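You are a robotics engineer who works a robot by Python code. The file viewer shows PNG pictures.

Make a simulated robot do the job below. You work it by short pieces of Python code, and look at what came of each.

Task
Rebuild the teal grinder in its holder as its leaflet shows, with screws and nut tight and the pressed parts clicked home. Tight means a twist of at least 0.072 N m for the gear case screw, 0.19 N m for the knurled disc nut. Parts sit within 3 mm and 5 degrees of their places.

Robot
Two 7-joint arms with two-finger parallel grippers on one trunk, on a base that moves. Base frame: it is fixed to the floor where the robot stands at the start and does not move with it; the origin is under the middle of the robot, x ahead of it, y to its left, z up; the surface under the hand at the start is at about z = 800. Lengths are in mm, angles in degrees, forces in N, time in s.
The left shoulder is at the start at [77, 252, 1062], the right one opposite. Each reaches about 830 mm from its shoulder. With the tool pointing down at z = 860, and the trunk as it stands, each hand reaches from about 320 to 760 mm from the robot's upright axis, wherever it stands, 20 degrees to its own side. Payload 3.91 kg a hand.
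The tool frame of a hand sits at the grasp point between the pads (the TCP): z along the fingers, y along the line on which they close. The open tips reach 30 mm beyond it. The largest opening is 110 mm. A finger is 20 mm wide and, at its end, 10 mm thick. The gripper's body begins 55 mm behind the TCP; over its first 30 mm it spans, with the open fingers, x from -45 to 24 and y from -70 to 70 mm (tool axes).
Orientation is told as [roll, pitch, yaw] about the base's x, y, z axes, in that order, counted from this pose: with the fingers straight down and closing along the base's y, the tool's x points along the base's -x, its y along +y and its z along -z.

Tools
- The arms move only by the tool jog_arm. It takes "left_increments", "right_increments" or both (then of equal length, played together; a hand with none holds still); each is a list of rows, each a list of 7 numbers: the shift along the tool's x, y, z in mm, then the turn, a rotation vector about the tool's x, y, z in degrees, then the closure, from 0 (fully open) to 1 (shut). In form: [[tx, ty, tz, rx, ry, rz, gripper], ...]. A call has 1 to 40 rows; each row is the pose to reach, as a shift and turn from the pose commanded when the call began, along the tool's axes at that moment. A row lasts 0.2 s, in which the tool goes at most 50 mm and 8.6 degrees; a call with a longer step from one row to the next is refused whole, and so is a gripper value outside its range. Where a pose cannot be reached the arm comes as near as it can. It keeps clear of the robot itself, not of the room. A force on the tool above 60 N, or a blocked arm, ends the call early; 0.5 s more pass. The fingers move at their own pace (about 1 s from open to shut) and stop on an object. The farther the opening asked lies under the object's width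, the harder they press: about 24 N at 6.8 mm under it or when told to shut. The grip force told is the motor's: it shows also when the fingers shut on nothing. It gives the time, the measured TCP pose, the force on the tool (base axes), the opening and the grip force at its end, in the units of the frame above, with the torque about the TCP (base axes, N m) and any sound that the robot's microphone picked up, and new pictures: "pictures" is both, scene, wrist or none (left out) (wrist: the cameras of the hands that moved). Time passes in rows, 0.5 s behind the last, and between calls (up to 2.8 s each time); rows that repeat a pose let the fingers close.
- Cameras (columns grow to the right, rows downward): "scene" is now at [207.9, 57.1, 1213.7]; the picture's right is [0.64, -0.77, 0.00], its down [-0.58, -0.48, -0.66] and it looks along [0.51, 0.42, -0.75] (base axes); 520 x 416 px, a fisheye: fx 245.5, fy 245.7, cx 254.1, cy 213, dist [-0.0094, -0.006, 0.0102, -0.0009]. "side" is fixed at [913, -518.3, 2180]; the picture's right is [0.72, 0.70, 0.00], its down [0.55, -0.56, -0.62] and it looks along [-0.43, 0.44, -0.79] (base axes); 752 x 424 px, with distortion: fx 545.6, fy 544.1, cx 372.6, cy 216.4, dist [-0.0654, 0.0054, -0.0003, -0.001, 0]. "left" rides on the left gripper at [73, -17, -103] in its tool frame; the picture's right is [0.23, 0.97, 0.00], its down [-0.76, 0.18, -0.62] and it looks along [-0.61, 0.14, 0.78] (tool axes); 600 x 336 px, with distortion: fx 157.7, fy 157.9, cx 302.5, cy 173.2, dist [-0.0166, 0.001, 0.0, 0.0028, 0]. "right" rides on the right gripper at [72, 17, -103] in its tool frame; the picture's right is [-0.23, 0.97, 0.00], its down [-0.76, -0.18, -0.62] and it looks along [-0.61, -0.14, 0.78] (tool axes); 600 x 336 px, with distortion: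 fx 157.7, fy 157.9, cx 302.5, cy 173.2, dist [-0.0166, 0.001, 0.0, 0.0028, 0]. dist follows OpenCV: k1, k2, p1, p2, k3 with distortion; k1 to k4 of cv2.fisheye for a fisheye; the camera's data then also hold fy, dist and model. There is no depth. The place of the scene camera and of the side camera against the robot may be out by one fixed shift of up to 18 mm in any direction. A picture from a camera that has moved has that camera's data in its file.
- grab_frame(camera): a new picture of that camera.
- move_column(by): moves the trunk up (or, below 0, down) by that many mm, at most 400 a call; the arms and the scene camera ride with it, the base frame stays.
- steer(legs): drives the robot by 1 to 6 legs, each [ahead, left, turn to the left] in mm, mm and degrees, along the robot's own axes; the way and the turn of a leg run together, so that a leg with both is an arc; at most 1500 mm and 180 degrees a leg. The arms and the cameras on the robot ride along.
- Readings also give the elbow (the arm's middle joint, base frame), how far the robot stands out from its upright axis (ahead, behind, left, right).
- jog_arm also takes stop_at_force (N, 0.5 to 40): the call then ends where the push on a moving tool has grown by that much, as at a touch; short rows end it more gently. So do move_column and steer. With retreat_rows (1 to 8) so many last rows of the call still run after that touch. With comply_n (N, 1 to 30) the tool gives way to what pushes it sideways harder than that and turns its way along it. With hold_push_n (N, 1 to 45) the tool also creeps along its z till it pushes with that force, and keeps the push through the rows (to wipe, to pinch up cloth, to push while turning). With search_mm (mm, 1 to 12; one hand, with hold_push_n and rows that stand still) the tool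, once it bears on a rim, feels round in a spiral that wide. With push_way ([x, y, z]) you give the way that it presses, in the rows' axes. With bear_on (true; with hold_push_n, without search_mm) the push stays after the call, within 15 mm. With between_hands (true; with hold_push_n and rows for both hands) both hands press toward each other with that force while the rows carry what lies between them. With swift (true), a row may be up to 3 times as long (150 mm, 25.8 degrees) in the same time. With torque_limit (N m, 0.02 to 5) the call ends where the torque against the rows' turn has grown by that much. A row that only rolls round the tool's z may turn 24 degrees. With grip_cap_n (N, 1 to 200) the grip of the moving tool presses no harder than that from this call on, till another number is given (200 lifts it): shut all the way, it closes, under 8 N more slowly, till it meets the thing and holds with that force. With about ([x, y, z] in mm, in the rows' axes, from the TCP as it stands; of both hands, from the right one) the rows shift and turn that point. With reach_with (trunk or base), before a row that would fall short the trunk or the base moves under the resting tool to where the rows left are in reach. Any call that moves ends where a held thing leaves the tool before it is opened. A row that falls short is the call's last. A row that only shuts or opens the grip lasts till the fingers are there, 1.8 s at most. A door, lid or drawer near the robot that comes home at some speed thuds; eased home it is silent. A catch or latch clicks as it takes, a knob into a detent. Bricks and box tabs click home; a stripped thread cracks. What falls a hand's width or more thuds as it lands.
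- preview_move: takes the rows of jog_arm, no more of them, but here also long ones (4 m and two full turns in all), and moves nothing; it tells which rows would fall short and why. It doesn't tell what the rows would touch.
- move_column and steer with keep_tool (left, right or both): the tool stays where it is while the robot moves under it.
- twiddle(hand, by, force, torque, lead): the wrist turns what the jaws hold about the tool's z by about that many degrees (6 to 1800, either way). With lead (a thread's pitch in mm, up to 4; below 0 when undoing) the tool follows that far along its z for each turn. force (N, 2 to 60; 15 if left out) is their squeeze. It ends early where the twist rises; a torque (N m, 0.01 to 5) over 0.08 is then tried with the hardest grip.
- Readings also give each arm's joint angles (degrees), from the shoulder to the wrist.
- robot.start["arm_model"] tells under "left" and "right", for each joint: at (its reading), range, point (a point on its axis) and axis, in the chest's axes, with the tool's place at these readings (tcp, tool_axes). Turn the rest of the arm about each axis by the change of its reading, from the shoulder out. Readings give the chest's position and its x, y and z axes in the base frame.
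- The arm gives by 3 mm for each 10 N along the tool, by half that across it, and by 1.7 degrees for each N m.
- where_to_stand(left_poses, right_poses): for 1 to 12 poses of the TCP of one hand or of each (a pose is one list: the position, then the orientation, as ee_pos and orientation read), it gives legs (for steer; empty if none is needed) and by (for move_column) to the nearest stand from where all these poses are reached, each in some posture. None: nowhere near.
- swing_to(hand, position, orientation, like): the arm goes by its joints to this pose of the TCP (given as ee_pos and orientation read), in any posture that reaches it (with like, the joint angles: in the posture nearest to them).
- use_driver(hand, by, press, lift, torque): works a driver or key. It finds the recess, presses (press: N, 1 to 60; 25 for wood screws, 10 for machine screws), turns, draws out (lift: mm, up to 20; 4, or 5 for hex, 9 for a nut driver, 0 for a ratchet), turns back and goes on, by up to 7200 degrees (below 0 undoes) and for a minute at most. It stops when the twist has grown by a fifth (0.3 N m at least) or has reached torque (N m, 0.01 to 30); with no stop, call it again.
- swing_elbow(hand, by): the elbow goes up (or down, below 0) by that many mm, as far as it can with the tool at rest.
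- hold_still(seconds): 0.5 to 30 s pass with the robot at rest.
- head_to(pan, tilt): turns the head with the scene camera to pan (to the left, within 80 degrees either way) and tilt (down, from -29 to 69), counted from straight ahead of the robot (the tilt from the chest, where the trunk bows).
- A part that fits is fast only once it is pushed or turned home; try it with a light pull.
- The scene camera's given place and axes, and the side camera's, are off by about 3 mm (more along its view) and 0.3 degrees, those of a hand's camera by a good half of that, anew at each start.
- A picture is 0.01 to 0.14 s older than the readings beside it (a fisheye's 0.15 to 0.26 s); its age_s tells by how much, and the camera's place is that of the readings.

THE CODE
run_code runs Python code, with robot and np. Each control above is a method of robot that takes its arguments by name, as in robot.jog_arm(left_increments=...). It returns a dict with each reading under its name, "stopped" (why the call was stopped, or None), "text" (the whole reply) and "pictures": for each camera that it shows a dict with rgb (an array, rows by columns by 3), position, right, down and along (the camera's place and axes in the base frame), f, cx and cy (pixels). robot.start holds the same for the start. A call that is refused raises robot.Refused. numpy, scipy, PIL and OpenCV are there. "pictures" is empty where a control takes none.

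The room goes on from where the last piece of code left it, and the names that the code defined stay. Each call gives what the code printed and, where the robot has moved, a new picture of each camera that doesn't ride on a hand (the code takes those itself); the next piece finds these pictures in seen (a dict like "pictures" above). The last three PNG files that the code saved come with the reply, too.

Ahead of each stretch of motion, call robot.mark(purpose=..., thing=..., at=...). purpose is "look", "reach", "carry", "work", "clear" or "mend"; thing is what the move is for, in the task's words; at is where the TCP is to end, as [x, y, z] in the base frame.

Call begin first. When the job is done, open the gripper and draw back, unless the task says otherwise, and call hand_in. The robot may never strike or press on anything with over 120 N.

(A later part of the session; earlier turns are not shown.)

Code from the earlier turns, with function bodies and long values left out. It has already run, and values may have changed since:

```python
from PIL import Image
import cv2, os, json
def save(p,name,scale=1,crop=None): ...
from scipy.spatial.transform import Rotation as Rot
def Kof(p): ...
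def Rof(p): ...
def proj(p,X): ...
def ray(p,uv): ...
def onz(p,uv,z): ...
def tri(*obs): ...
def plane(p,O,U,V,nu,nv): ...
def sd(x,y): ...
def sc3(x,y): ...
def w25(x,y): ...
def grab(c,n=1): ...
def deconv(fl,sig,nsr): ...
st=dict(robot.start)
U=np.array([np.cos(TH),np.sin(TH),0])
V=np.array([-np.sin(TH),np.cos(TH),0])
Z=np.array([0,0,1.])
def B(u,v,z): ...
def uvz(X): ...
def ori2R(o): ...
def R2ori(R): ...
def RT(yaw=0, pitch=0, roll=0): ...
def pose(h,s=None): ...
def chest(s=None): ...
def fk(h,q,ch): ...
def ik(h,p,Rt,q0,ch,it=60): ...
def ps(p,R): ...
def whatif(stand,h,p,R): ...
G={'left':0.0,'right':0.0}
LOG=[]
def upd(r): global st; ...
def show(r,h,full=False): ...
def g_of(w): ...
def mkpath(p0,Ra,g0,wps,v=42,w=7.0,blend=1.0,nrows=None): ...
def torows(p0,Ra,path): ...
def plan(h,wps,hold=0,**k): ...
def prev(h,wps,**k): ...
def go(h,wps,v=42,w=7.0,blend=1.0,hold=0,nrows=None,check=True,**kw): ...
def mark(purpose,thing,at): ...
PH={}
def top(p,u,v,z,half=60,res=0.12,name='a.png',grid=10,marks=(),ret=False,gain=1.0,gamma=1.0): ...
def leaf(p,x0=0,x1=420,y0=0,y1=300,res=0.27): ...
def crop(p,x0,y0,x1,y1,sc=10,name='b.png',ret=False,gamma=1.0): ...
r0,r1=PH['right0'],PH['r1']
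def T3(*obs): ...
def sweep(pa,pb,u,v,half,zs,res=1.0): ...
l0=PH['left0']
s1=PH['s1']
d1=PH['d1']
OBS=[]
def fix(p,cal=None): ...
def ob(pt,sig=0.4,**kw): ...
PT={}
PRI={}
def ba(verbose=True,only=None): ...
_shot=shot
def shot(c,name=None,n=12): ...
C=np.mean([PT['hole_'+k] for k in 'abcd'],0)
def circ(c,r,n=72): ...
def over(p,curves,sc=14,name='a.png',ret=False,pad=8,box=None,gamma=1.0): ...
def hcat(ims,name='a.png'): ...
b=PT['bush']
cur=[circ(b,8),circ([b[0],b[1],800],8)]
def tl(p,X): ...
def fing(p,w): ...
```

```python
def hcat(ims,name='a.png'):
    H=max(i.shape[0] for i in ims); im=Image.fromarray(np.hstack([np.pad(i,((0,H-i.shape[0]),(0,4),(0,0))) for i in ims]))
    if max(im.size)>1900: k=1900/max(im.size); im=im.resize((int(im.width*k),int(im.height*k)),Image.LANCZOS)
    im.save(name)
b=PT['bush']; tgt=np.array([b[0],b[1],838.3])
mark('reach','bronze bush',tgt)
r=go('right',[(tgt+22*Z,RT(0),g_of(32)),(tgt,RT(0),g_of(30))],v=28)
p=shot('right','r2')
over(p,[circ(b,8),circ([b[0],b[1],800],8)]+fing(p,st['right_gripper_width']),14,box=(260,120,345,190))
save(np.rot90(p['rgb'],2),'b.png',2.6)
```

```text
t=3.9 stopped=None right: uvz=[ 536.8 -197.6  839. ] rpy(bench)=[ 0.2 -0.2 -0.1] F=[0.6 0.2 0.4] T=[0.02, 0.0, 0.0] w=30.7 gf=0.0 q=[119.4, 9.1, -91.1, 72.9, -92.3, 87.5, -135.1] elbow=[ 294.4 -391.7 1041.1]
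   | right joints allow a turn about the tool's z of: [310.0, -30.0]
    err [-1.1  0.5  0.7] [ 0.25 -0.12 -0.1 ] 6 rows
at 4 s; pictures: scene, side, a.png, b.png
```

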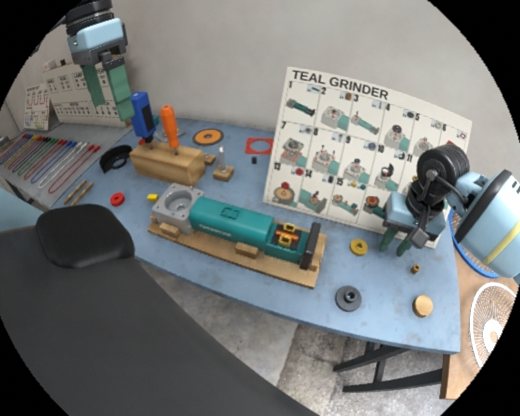

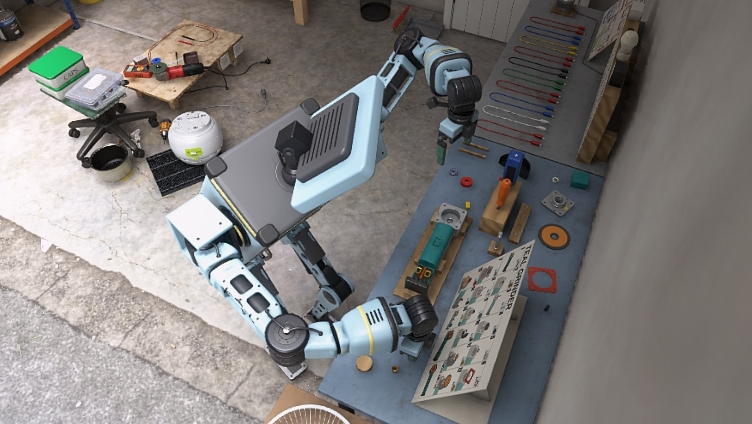

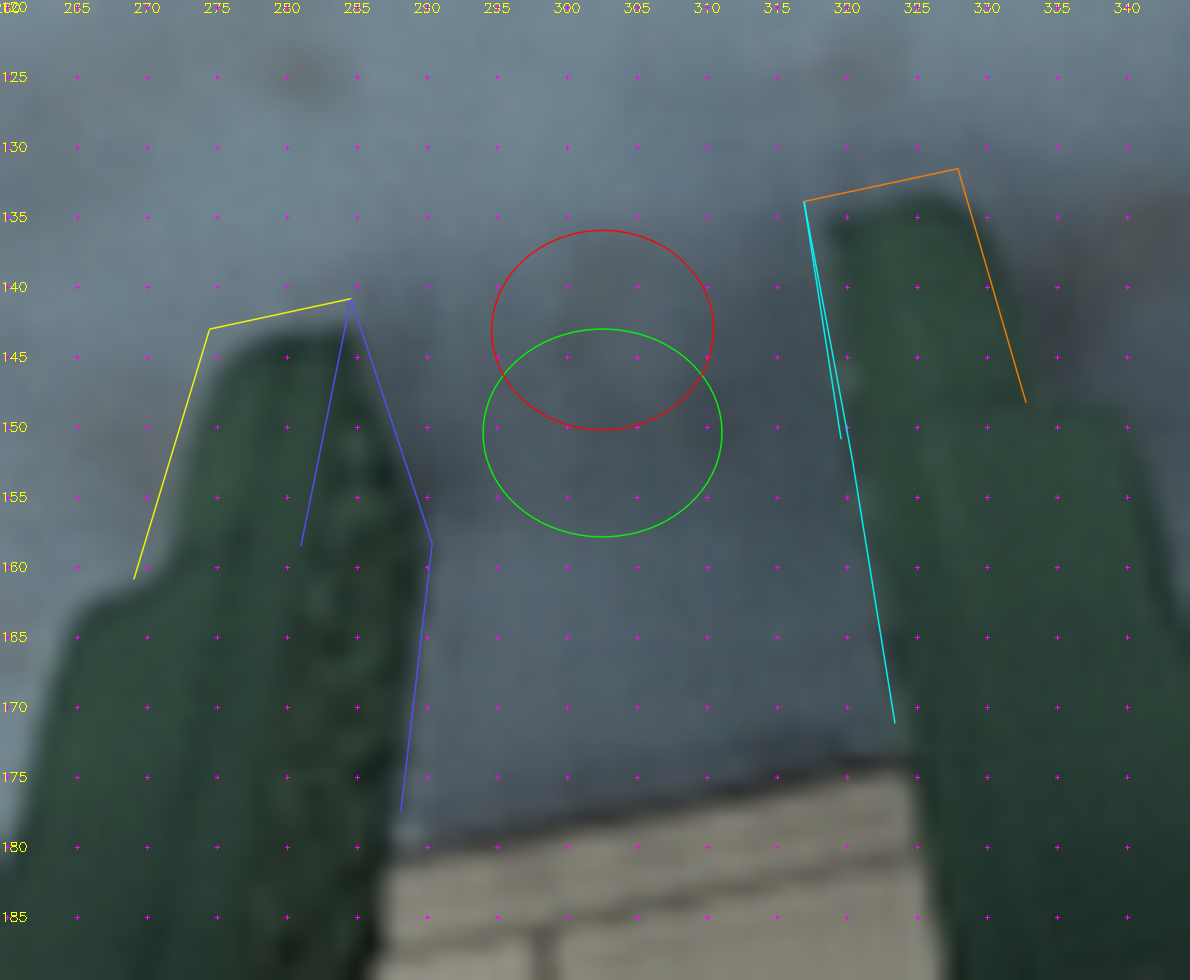

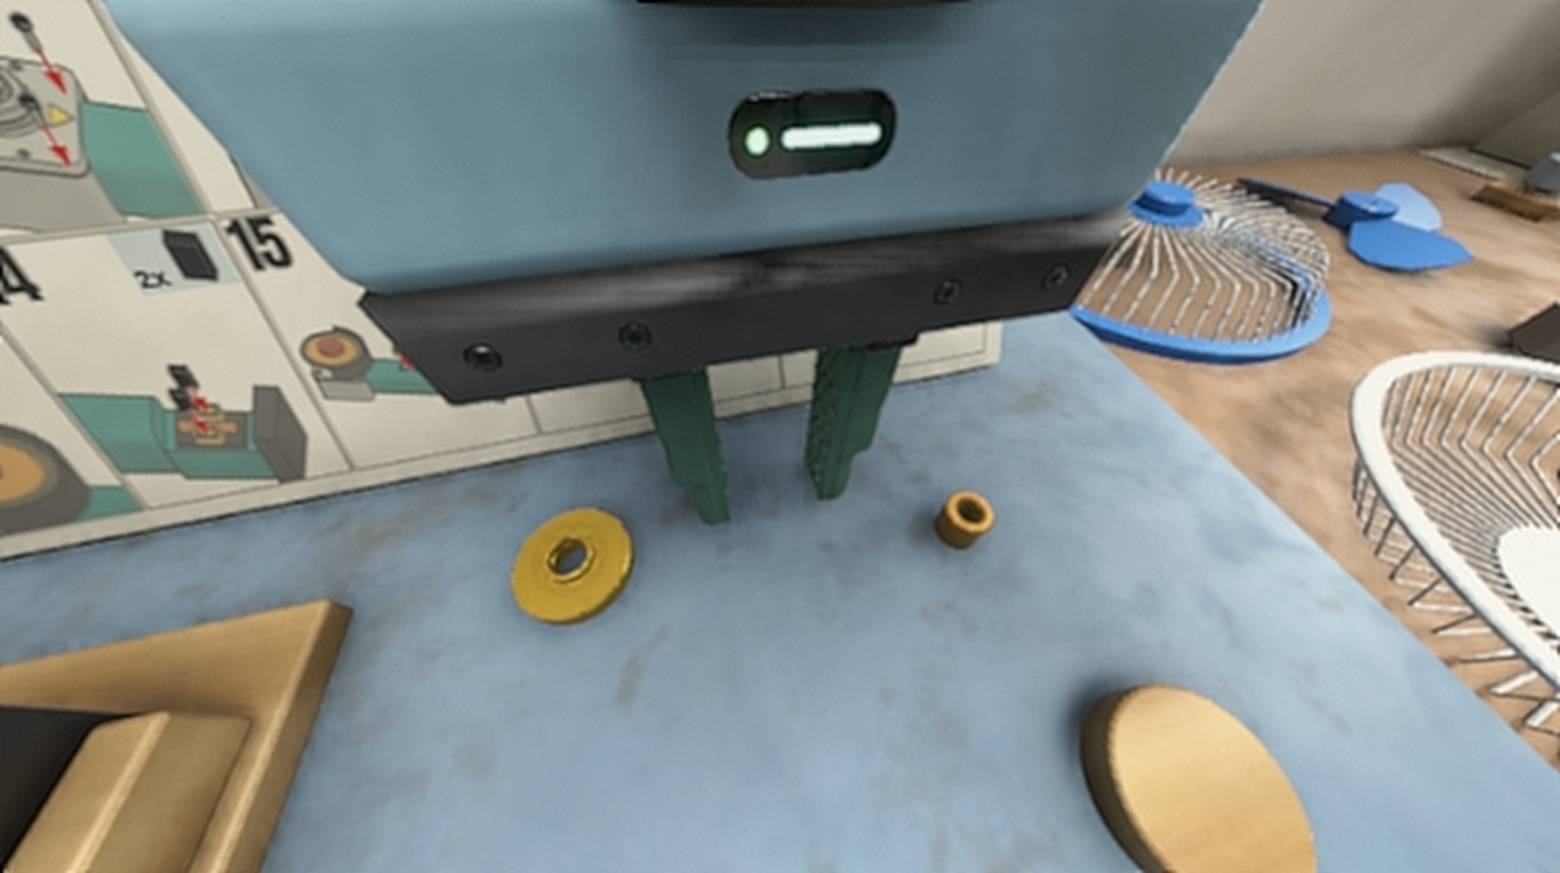

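```python
print(r['text'])
r2=PH['r2']; s2=shot('scene','s2'); d2=shot('side','d2')
hcat([crop(r2,210,118,250,155,20,ret=True),crop(s2,403,257,428,282,20,ret=True),crop(d2,385,360,405,380,20,ret=True)],'a.png')
crop(r2,350,88,412,148,18,'b.png')
```

```text
time: 3.9
left_ee_pos: [317.1, 416.1, 1105.4]
left_orientation: [0.0, 0.0, 0.0]
left_contact_force: [0.3, 0.1, 0.8]
left_torque: [0.01, 0.0, 0.04]
left_gripper_width: 110.0
left_gripper_force: 0.0
left_joint angles: [54.0, 118.3, 6.4, 119.9, 128.3, -100.2, 29.5]
left_elbow: [45.5, 543.0, 1221.1]
right_ee_pos: [571.9, -12.1, 839.0]
right_orientation: [0.2, -0.2, 18.9]
right_contact_force: [0.5, 0.4, 0.4]
right_torque: [0.02, 0.0, 0.0]
right_gripper_width: 30.7
right_gripper_force: 0.0
right_joint angles: [119.4, 9.1, -91.1, 72.9, -92.3, 87.5, -135.1]
right_elbow: [405.9, -274.5, 1041.1]
right joints allow a turn about the tool's z of: [310.0, -30.0]
trunk travel left (down, up): [-325.0, 189.0]
robot x, y, heading: [0.4, -3.3, -0.0]
stands out: [622.0, 312.0, 623.0, 340.0]
chest position: [59.5, -0.6, 1072.1]
chest axes: [[0.845, 0.0, -0.5348], [0.0, 1.0, 0.0], [0.5348, 0.0, 0.845]]
head pan, tilt: [39.5, 49.0]
at 4 s; pictures: a.png, b.png
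```

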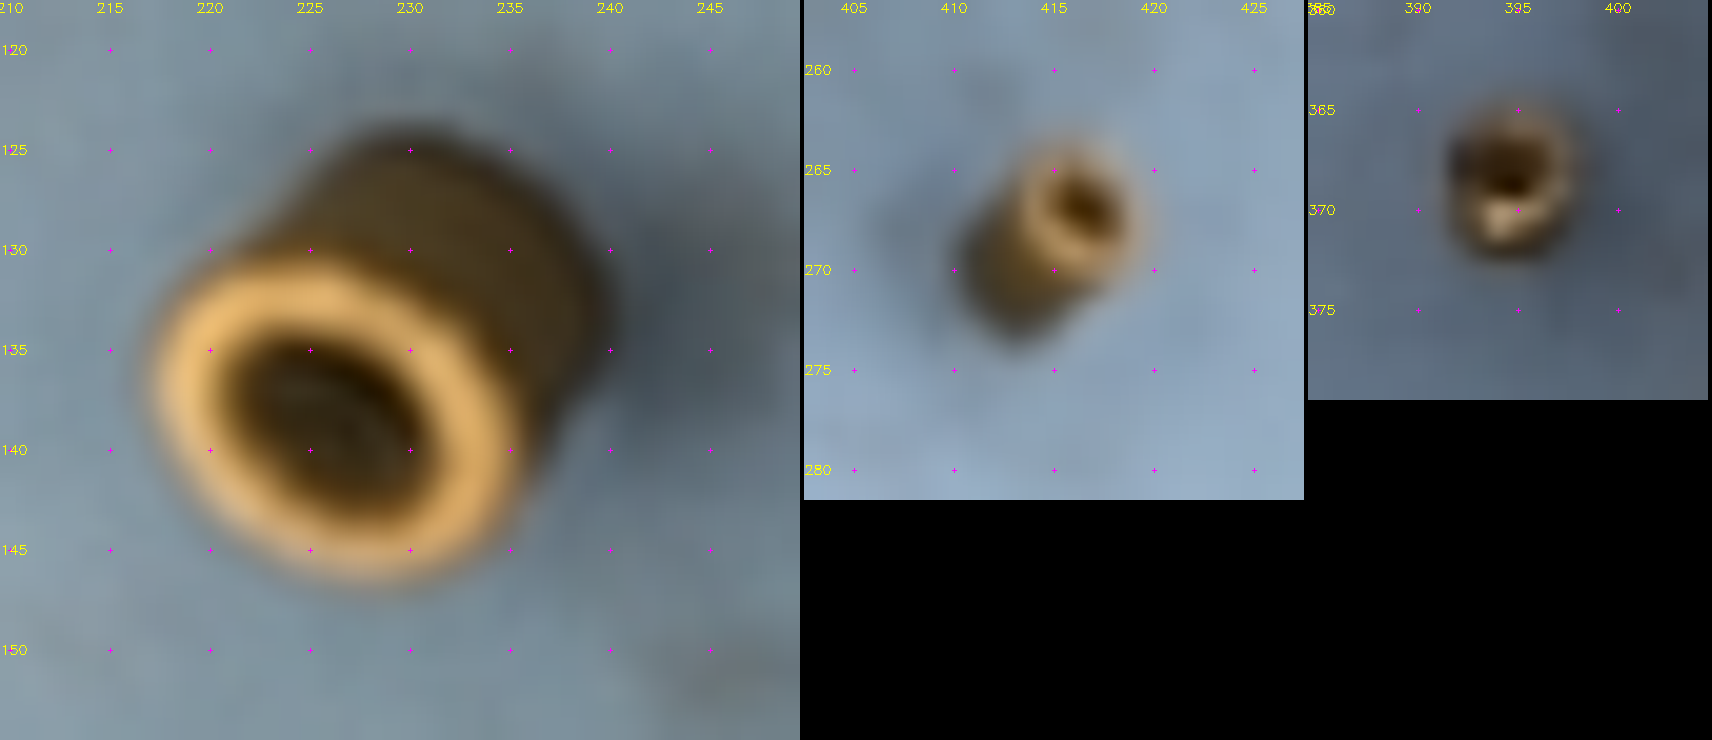

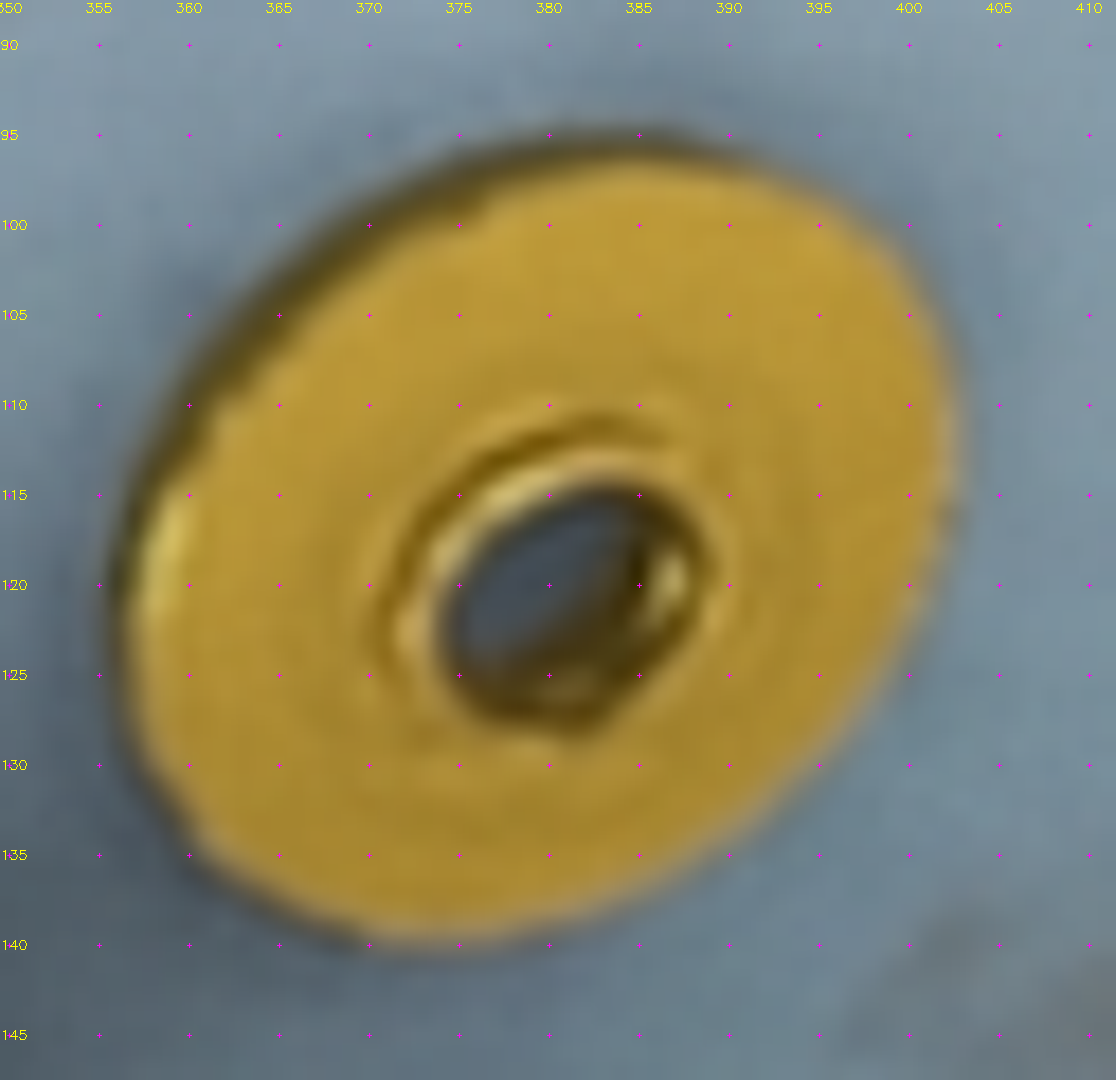

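```python
ob('bush2',0.3,r2=(226.1,138.5),s2=(416.2,266.9),d2=(394.5,367.9))
ob('flange',0.4,r2=(381.5,121.1))
ba(only=['bush','bush2','flange','gear','hole_a'])
b=PT['bush2']; cur=[circ(b,8),circ([b[0],b[1],800],8)]
hcat([over(q,cur,None,ret=True,pad=3) for q in (r2,s2)],'b.png')
f_=uvz(PT['flange'])
hcat([top(q,f_[0],f_[1],f_[2],26,0.06,ret=True,marks=[(f_[0],f_[1],6.3)]) for q in (r1,r2)],'a.png')
```

```text
left [-0.05  0.34 -0.58  0.11 -0.03  0.02]
right [ 0.27 -0.41  0.31  0.1   0.16 -0.03]
scene [ 4.53  6.15 11.18  0.35 -0.02 -0.07]
side [-0.41  3.84  9.33  0.17  0.04  0.09]
bush [ 537.2 -197.4  815.4] sd [1.3 1.1 1.5] r1[0.3 0.1] right0[-0.2 -0.1] left0[-0.1  0.1] s1[0.1 0.3] side0[-0.   0.1]
bush2 [ 509.1 -260.6  815.6] sd [1.3 1.2 1.5] r2[ 0. -0.] s2[ 0.1 -0. ] d2[ 0.1 -0. ]
flange [ 526.8 -126.6  810.3] sd [1.1 1.1 1.3] r1[ 0.6 -0.2] right0[-0.1  0.1] left0[-0.2  0.3] s1[-0.  -0.2] side0[-0.1  0. ] r2[-0.4 -0.1]
gear [ 411.1 -121.6  819.7] sd [1.2 1.2 1.6] right0[-0.1 -0.3] left0[ 0.1 -0.2] s1[ 0.2 -0.2] side0[0.1 0.1]
hole_a [440.3 269.  862. ] sd [1.2 1.3 1.9] s1[-0.2  0. ] d1[0.1 0.1] left0[-0.1  0. ]
at 4 s; pictures: b.png, a.png
```

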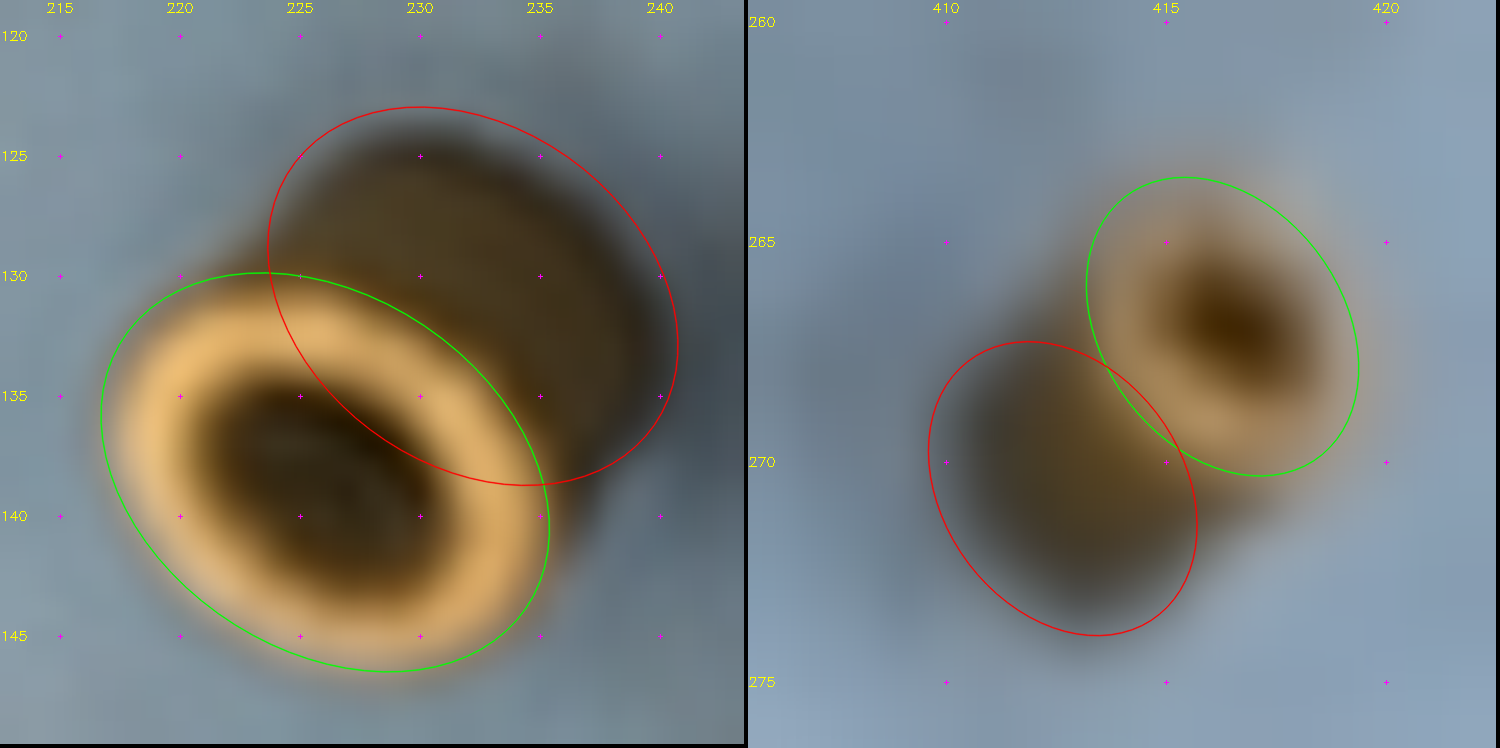

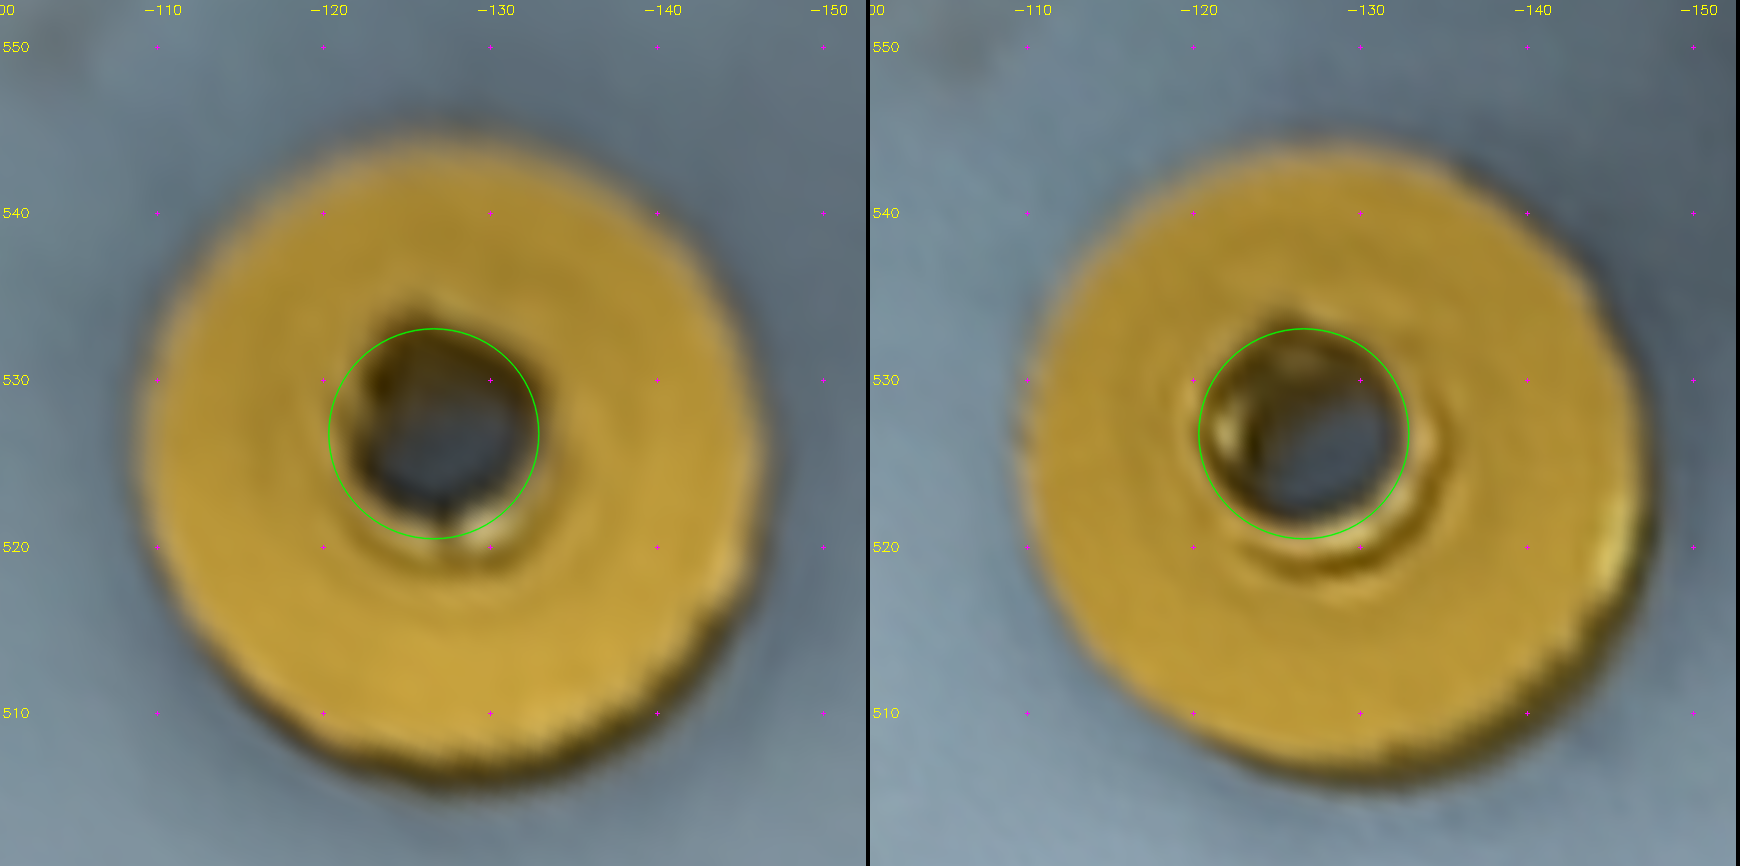

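```python
b=PT['bush2']; tgt=np.array([b[0],b[1],839.0]); p0,_=pose('right')
mark('mend','bronze bush',tgt)
r=go('right',[(p0+22*Z+0.15*(tgt-p0),RT(0),g_of(34)),(tgt+28*Z,RT(0),g_of(34)),(tgt,RT(0),g_of(34))],v=22,blend=0.7)
p=shot('right','r3')
over(p,[circ(b,8),circ([b[0],b[1],800],8)]+fing(p,st['right_gripper_width']),14,box=(260,120,345,190))
```

```text
t=5.7 stopped=None right: uvz=[ 509.3 -260.4  838.2] rpy(bench)=[ 0.2 -0.2 -0.1] F=[ 0.5 -0.3 -0.3] T=[-0.01, 0.0, 0.03] w=33.3 gf=0.1 q=[119.2, 20.5, -90.7, 83.1, -92.7, 87.7, -136.3] elbow=[ 267.3 -453.1 1043.9]
   | right joints allow a turn about the tool's z of: [310.0, -30.0]
    err [ 0.2  0.2 -0.8] [ 0.25 -0.12 -0.1 ] 8 rows
at 6 s; pictures: scene, side, a.png
```

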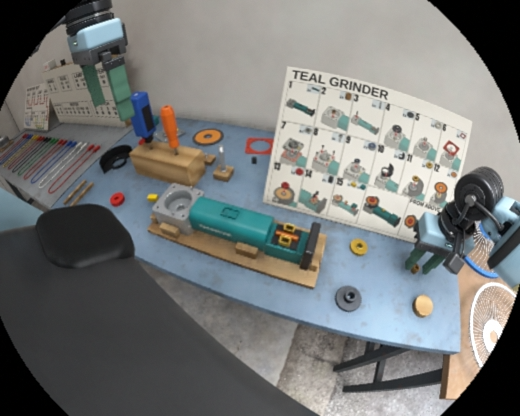

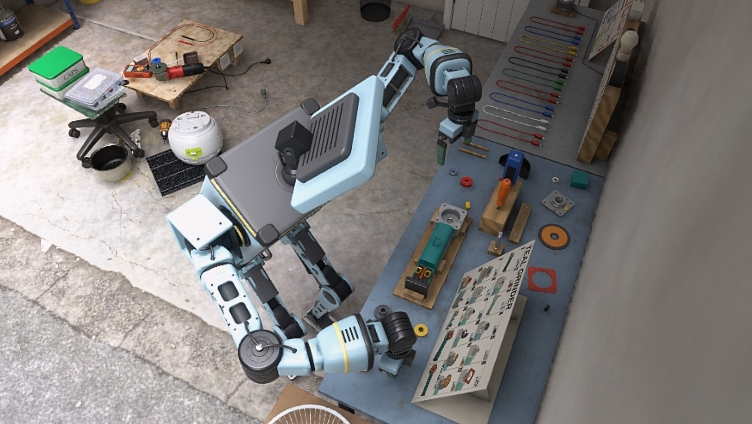

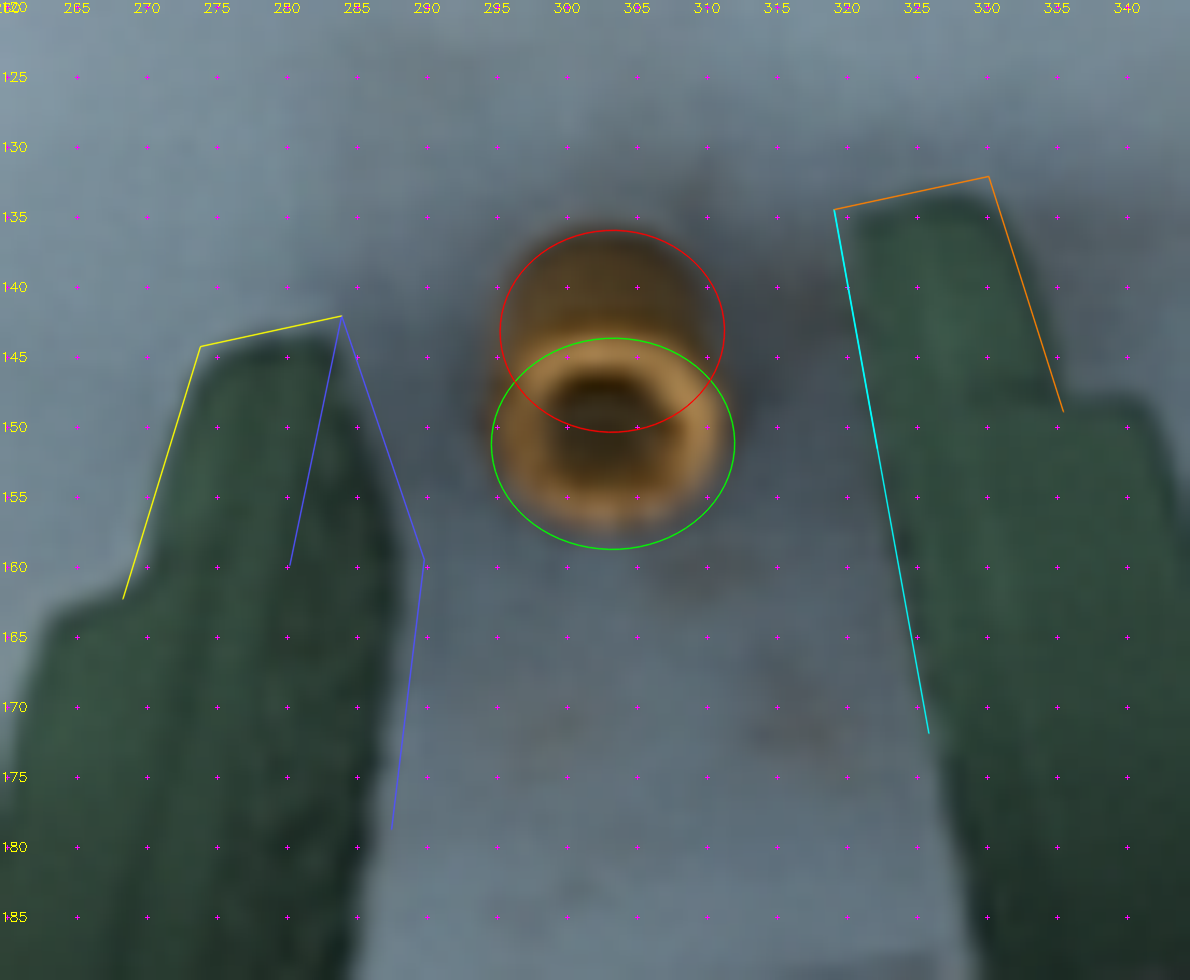

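```python
def grip(h,g,n=1,**kw):
    r=upd(robot.jog_arm(**{h+'_increments':[[0,0,0,0,0,0,g]]*n},**kw)); G[h]=g; show(r,h); return r
ob('bush2',0.3,r3=(302.9,150.3))
mark('reach','bronze bush',pose('right')[0])
r=grip('right',1.0)
p=shot('right','r4')
over(p,[circ(b,8),circ([b[0],b[1],800],8)]+fing(p,st['right_gripper_width']),14,box=(260,120,345,190))
p0,_=pose('right')
for rel,yaw in [((317,61),50),((317,61),60),((340,100),50),((340,100),60),((340,40),55)]:
    print(rel,yaw,prev('right',[(p0+100*Z,RT(0)),(np.array([*rel,960]),RT(yaw)),(np.array([*rel,868]),RT(yaw))]))
```

```text
t=6.5 stopped=None right: uvz=[ 509.6 -260.4  838.1] rpy(bench)=[-0.1  0.4 -0. ] F=[ 0.3 -0.3 -0.6] T=[-0.01, 0.01, 0.0] w=14.9 gf=23.9 q=[119.2, 20.1, -90.8, 82.6, -92.4, 88.1, -136.5] elbow=[ 268.  -448.3 1043.4]
   | right joints allow a turn about the tool's z of: [310.0, -30.0]
(317, 61) 50 every row is in reach
(317, 61) 60 every row is in reach
(340, 100) 50 every row is in reach
(340, 100) 60 every row is in reach
(340, 40) 55 every row is in reach
at 7 s; pictures: scene, side, a.png
```

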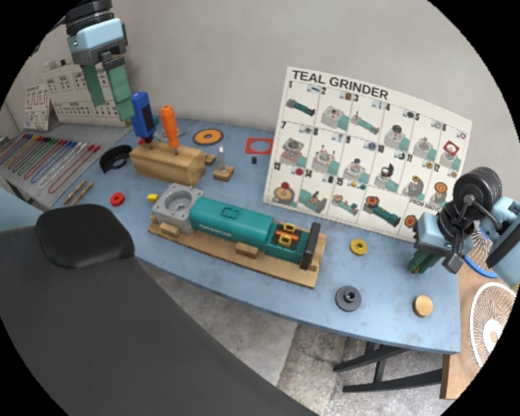

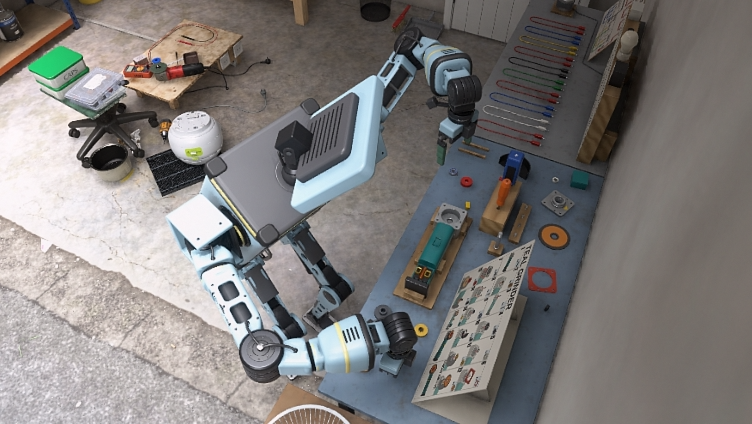

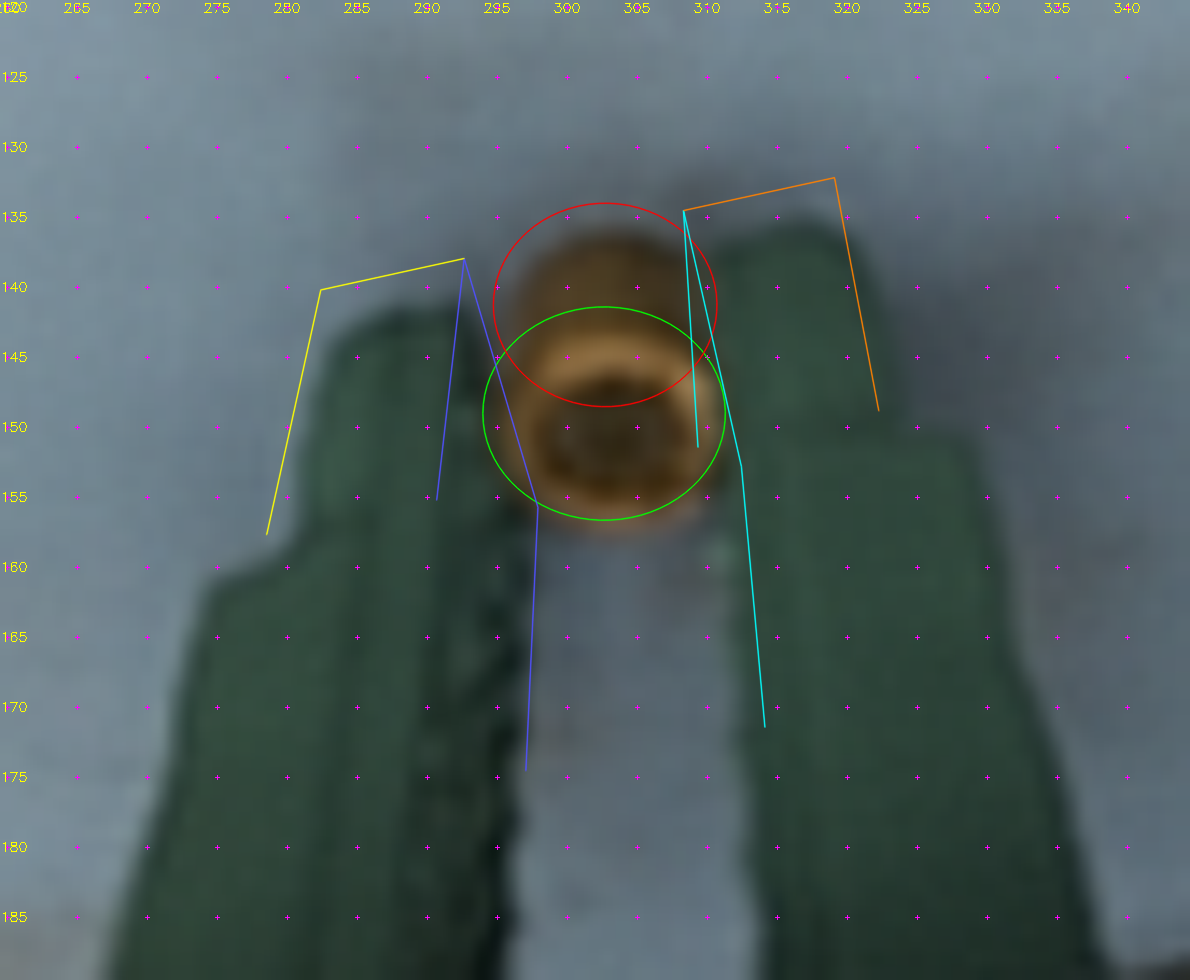

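```python
for n in ['right0','r1','r2','r3','r4','left0']:
    p=PH[n]; t,Rr=p['tool']
    print(n,(Rr.T@(p['pos0']-t)).round(2),Rot.from_matrix(Rr.T@p['R0'].T).as_euler('xyz',degrees=True).round(2),uvz(p['pos0']))
a=PH['r3']['fl'].mean(2);c=PH['r4']['fl'].mean(2)
for (x0,y0,x1,y1) in [(380,60,500,130),(150,20,260,100),(20,100,120,200)]:
    print(cv2.phaseCorrelate(a[y0:y1,x0:x1].astype(float),c[y0:y1,x0:x1].astype(float),cv2.createHanningWindow((x1-x0,y1-y0),cv2.CV_64F)))
X=onz(PH['r3'],(440,95),800); print(proj(PH['r4'],X))
X=onz(PH['r3'],(205,60),805); print(proj(PH['r4'],X))
g=robot.grab_frame(camera='right'); print(g['text'],g['taken'])
```

```text
right0 [  72.02   18.5  -103.13] [-38.53  -0.   103.14] [ 422.7  -71.9 1172.5]
r1 [  74.93   16.96 -104.12] [-3.8760e+01  2.0000e-02  1.0312e+02] [ 438.  -158.6  990.1]
r2 [  72.87   17.09 -104.3 ] [-38.52  -0.11 103.  ] [ 463.6 -180.8  943.1]
r3 [  73.     16.39 -104.  ] [-38.41  -0.13 103.1 ] [ 435.9 -244.2  942. ]
r4 [  72.08   16.55 -105.53] [-3.8570e+01  1.0000e-02  1.0308e+02] [ 438.3 -243.7  944.1]
left0 [  71.9  -15.3 -101.8] [-3.852e+01 -2.000e-02  7.683e+01] [ 362.3  299.1 1207.1]
((0.7074320664347766, 0.6632755041510023), 0.977995563040895)
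((-0.21980065315625552, -0.21352672825800312), 0.9941061366871524)
((0.6785181282826471, -0.04526727526151575), 0.854275748925425)
[[439.03562028  93.30408385]]
[[205.39023251  57.45307862]]
taken
at 7 s; pictures: none, as the robot has not moved
```

```python
meas=[pose('right',robot.start)]+[pose('right',l) for l in LOG]
tg=[(B(527,-193,905),RT(-10,-12)),(np.array([PT0x,PT0y,838.3]) if False else B(537.9,-198.1,838.3),RT(0)),(B(509.1,-260.6,839.0),RT(0)),None]
c=(meas[0][0].copy(),ori2R([0,0,0])); chain=[c]
for m,t in zip(meas,tg):
    if t is not None:
        c=(c[0]+c[1]@m[1].T@(t[0]-m[0]),c[1]@m[1].T@t[1])
    chain.append(c)
for n,c,m in zip(['right0','r1','r2','r3','r4'],chain,meas):
    p=PH[n]
    print(n,'meas-cmd',(c[1].T@(m[0]-c[0])).round(2),np.degrees(Rot.from_matrix(c[1].T@m[1]).as_rotvec()).round(2),'cam in cmd',(c[1].T@(p['pos0']-c[0])).round(2),Rot.from_matrix(c[1].T@p['R0'].T).as_euler('xyz',degrees=True).round(2))
for i in range(3):
    g=robot.grab_frame(camera='right')['pictures']['right']; print(g['position'],g['along'],g['age_s'])
print(PH['r4']['pos0'],PH['r4']['R0'][2])
hcat([crop(PH[n],370,40,450,120,10,ret=True) for n in ('r3','r4')],'a.png')
```

```text
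right0 meas-cmd [0. 0. 0.] [ 0.  -0.1  0. ] cam in cmd [  72.2   18.5 -103. ] [-3.8620e+01  2.0000e-02  1.0314e+02]
r1 meas-cmd [-1.21  1.29  1.47] [ 0.12  0.   -0.  ] cam in cmd [  73.72   18.46 -102.62] [-3.8790e+01 -9.0000e-02  1.0312e+02]
r2 meas-cmd [-0.56  1.35  0.48] [-0.09 -0.18  0.12] cam in cmd [  72.59   18.43 -103.61] [-3.8670e+01  2.0000e-02  1.0312e+02]
r3 meas-cmd [-0.61  1.62  1.46] [-0.29 -0.38  0.22] cam in cmd [  73.02   17.77 -102.14] [-38.72   0.24 103.32]
r4 meas-cmd [-0.93  1.62  1.55] [0.01 0.22 0.12] cam in cmd [  70.71   18.34 -104.25] [-3.836e+01 -5.000e-02  1.032e+02]
[493.7 -87.7 944.1] [ 0.6154  0.0613 -0.7858] 0.119
[493.7 -87.7 944.1] [ 0.6154  0.0613 -0.7858] 0.119
[493.7 -87.7 944.1] [ 0.6154  0.0613 -0.7858] 0.119
[493.7 -87.7 944.1] [ 0.61543571  0.06132213 -0.78579799]
at 7 s; pictures: a.png
```

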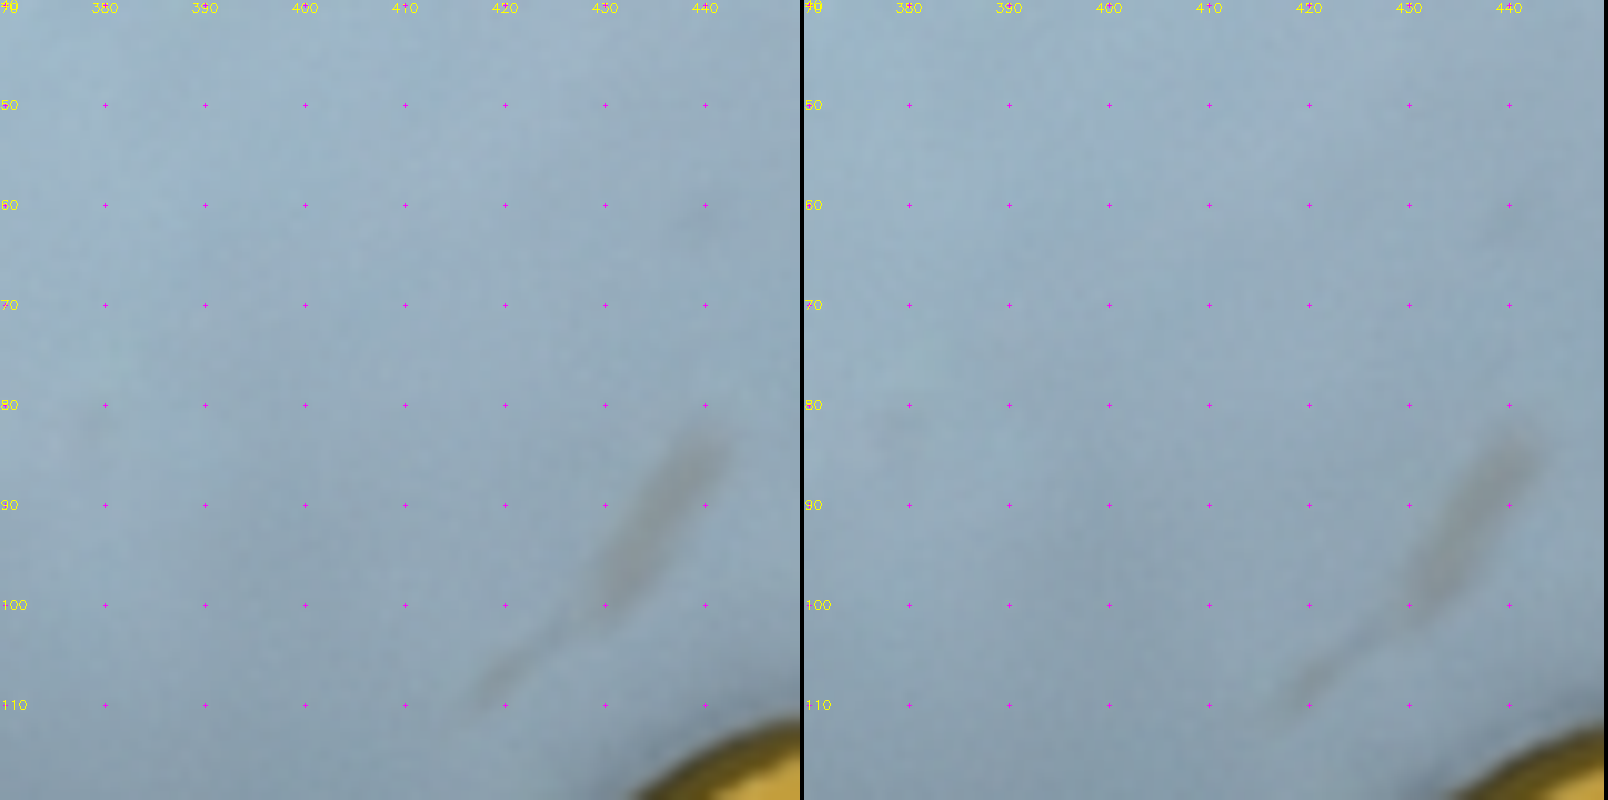

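```python
def withpose(p,t,Rr,mt,mR):
    q=dict(p); q['position']=t+Rr@mt; Rc=(Rr@mR).T; q['right'],q['down'],q['along']=Rc; return q
mt=np.array([72.45,18.3,-103.1]); mR=Rot.from_euler('xyz',[-38.6,0,103.14],degrees=True).as_matrix()
def blob(p,u,v,z,half,fn,res=0.2):
    n=int(2*half/res); im=plane(p,B(u+half,v+half,z),-V*res,-U*res,n,n).astype(float)
    m=fn(im).astype(np.uint8); nl,lab,stt,cen=cv2.connectedComponentsWithStats(m); k=1+stt[1:,4].argmax()
    cs,_=cv2.findContours((lab==k).astype(np.uint8),cv2.RETR_EXTERNAL,cv2.CHAIN_APPROX_NONE); (x,y),(a,b),an=cv2.fitEllipse(max(cs,key=len))
    return np.array([u+half-y*res,v+half-x*res,a*res,b*res]).round(2)
yel=lambda im:(im[...,0]-im[...,2]>35)&(im[...,0]>110)
for n,c,m in zip(['right0','r1','r2','r3','r4'],chain,meas):
    p=PH[n]; q=dict(p); q['position']=p['pos0']; q['right'],q['down'],q['along']=p['R0']
    print(n,'given',blob(q,527,-127,807,30,yel),'cmd',blob(withpose(p,*c,mt,mR),527,-127,807,30,yel),'meas',blob(withpose(p,*m,np.array([72.3,17,-103.2]),mR),527,-127,807,30,yel))
```

```text
right0 given [ 527.41 -125.98   39.37   39.75] cmd [ 526.92 -126.11   39.39   39.74] meas [ 527.12 -127.57   39.39   39.79]
r1 given [ 527.04 -126.76   37.86   38.29] cmd [ 528.   -126.48   37.93   38.45] meas [ 529.01 -127.17   37.71   38.18]
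r2 given [ 526.92 -126.57   37.85   38.52] cmd [ 526.62 -126.96   37.67   38.34] meas [ 527.45 -126.96   37.6    38.34]
r3 given [ 525.9  -128.33   37.4    38.3 ] cmd [ 525.9  -127.79   37.5    38.16] meas [ 527.01 -127.85   37.34   38.35]
r4 given [ 528.71 -125.96   38.2    39.04] cmd [ 526.92 -126.58   38.     38.92] meas [ 527.1  -127.64   37.54   38.38]
at 7 s; pictures: none, as the robot has not moved
```

```python
MT={'right':np.array([72.3,17,-103.2]),'left':np.array([72.8,-16.8,-102.8])}
MR={'right':Rot.from_euler('xyz',[-38.52,0,103.12],degrees=True).as_matrix(),'left':Rot.from_euler('xyz',[-38.52,-0.02,76.83],degrees=True).as_matrix()}
def mix(a,b,w): return a[0]+w*(b[0]-a[0]), Rot.from_rotvec(w*Rot.from_matrix(b[1]@a[1].T).as_rotvec()).as_matrix()@a[1]
CMD={'left':pose('left'),'right':mix((chain[-1][0]+chain[-1][1]@np.array([-0.8,1.4,1.2]),chain[-1][1]),pose('right'),0.2)}
def refit(p,cmd=None):
    c=p['cam']; fix(p)
    if 'given' not in p: p['given']=(p['pos0'].copy(),p['R0'].copy()); p['meas']=p['tool']
    Rg=p['given'][1].T@MR[c].T; g=(p['given'][0]-Rg@MT[c],Rg)
    t=mix(g,p['meas'],0.55)
    if cmd is not None and np.linalg.norm(cmd[0]-t[0])<2.0: t=mix(t,cmd,0.3)
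    p['tool']=t; p['pos0']=t[0]+t[1]@MT[c]; p['R0']=(t[1]@MR[c]).T
    return fix(p)
def shot(c,name=None,n=12):
    p=fix(_shot(c,name,n))
    return refit(p,CMD[c]) if c in MT else p
for n in ['right0','r1','r2','r3','r4','left0']: refit(PH[n])
def plan(h,wps,hold=0,**k):
    p0,Ra=CMD[h]; path=mkpath(p0,Ra,G[h],wps,**k); path+= [path[-1]]*hold
    return torows(p0,Ra,path),path
def after(h,r,end,special=False):
    F=np.linalg.norm(st[h+'_contact_force'])
    if r.get('stopped') or special or np.linalg.norm(end[0]-pose(h)[0])>3.5 and F<5: CMD[h]=pose(h)
    elif F<3: CMD[h]=mix(end,pose(h),0.3)
    else: CMD[h]=end
def go(h,wps,v=42,w=7.0,blend=1.0,hold=0,nrows=None,check=True,**kw):
    rows,path=plan(h,wps,v=v,w=w,blend=blend,hold=hold,nrows=nrows)
    if check:
        t=robot.preview_move(**{h+'_increments':rows})['text']
        if not t.startswith('every row is in reach'): raise Exception('PREVIEW: '+t)
    r=upd(robot.jog_arm(**{h+'_increments':rows},**kw)); G[h]=rows[-1][6]
    after(h,r,path[-1][:2],special=any(k in kw for k in('hold_push_n','comply_n','search_mm')))
    show(r,h); print('    err',uvz(pose(h)[0]-path[-1][0]),np.degrees(Rot.from_matrix(pose(h)[1]@path[-1][1].T).as_rotvec()).round(2),len(rows),'rows')
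    return r
def sync():
    for h in CMD: CMD[h]=pose(h)
p0,_=CMD['right']; tgt=np.array([345,25,960.])
mark('carry','bronze bush',tgt)
r=go('right',[(p0+60*Z-10*U,RT(0)),(B(440,-190,950),RT(22)),(tgt,RT(50))],v=44)
p=shot('right','r5'); save(np.rot90(p['rgb'],2),'a.png',2.6)
p=shot('scene','s5'); save(deconv(p['fl'],0.5,0.003).astype(np.uint8),'b.png',7,(255,55,485,255))
```

```text
t=9.2 stopped=None right: uvz=[334.  -90.2 960.2] rpy(bench)=[-0.2 -0.1 50.1] F=[-0.6 -0.5  0.1] T=[0.01, 0.03, 0.01] w=14.9 gf=23.9 q=[130.1, 9.2, -80.8, 115.2, -78.7, 96.1, -141.9] elbow=[ 296.8 -393.4 1108.4]
   | right joints allow a turn about the tool's z of: [320.0, -30.0]
    err [-0.3 -1.5  0.2] [ 0.02 -0.22  0.1 ] 11 rows
at 9 s; pictures: scene, side, a.png, b.png
```

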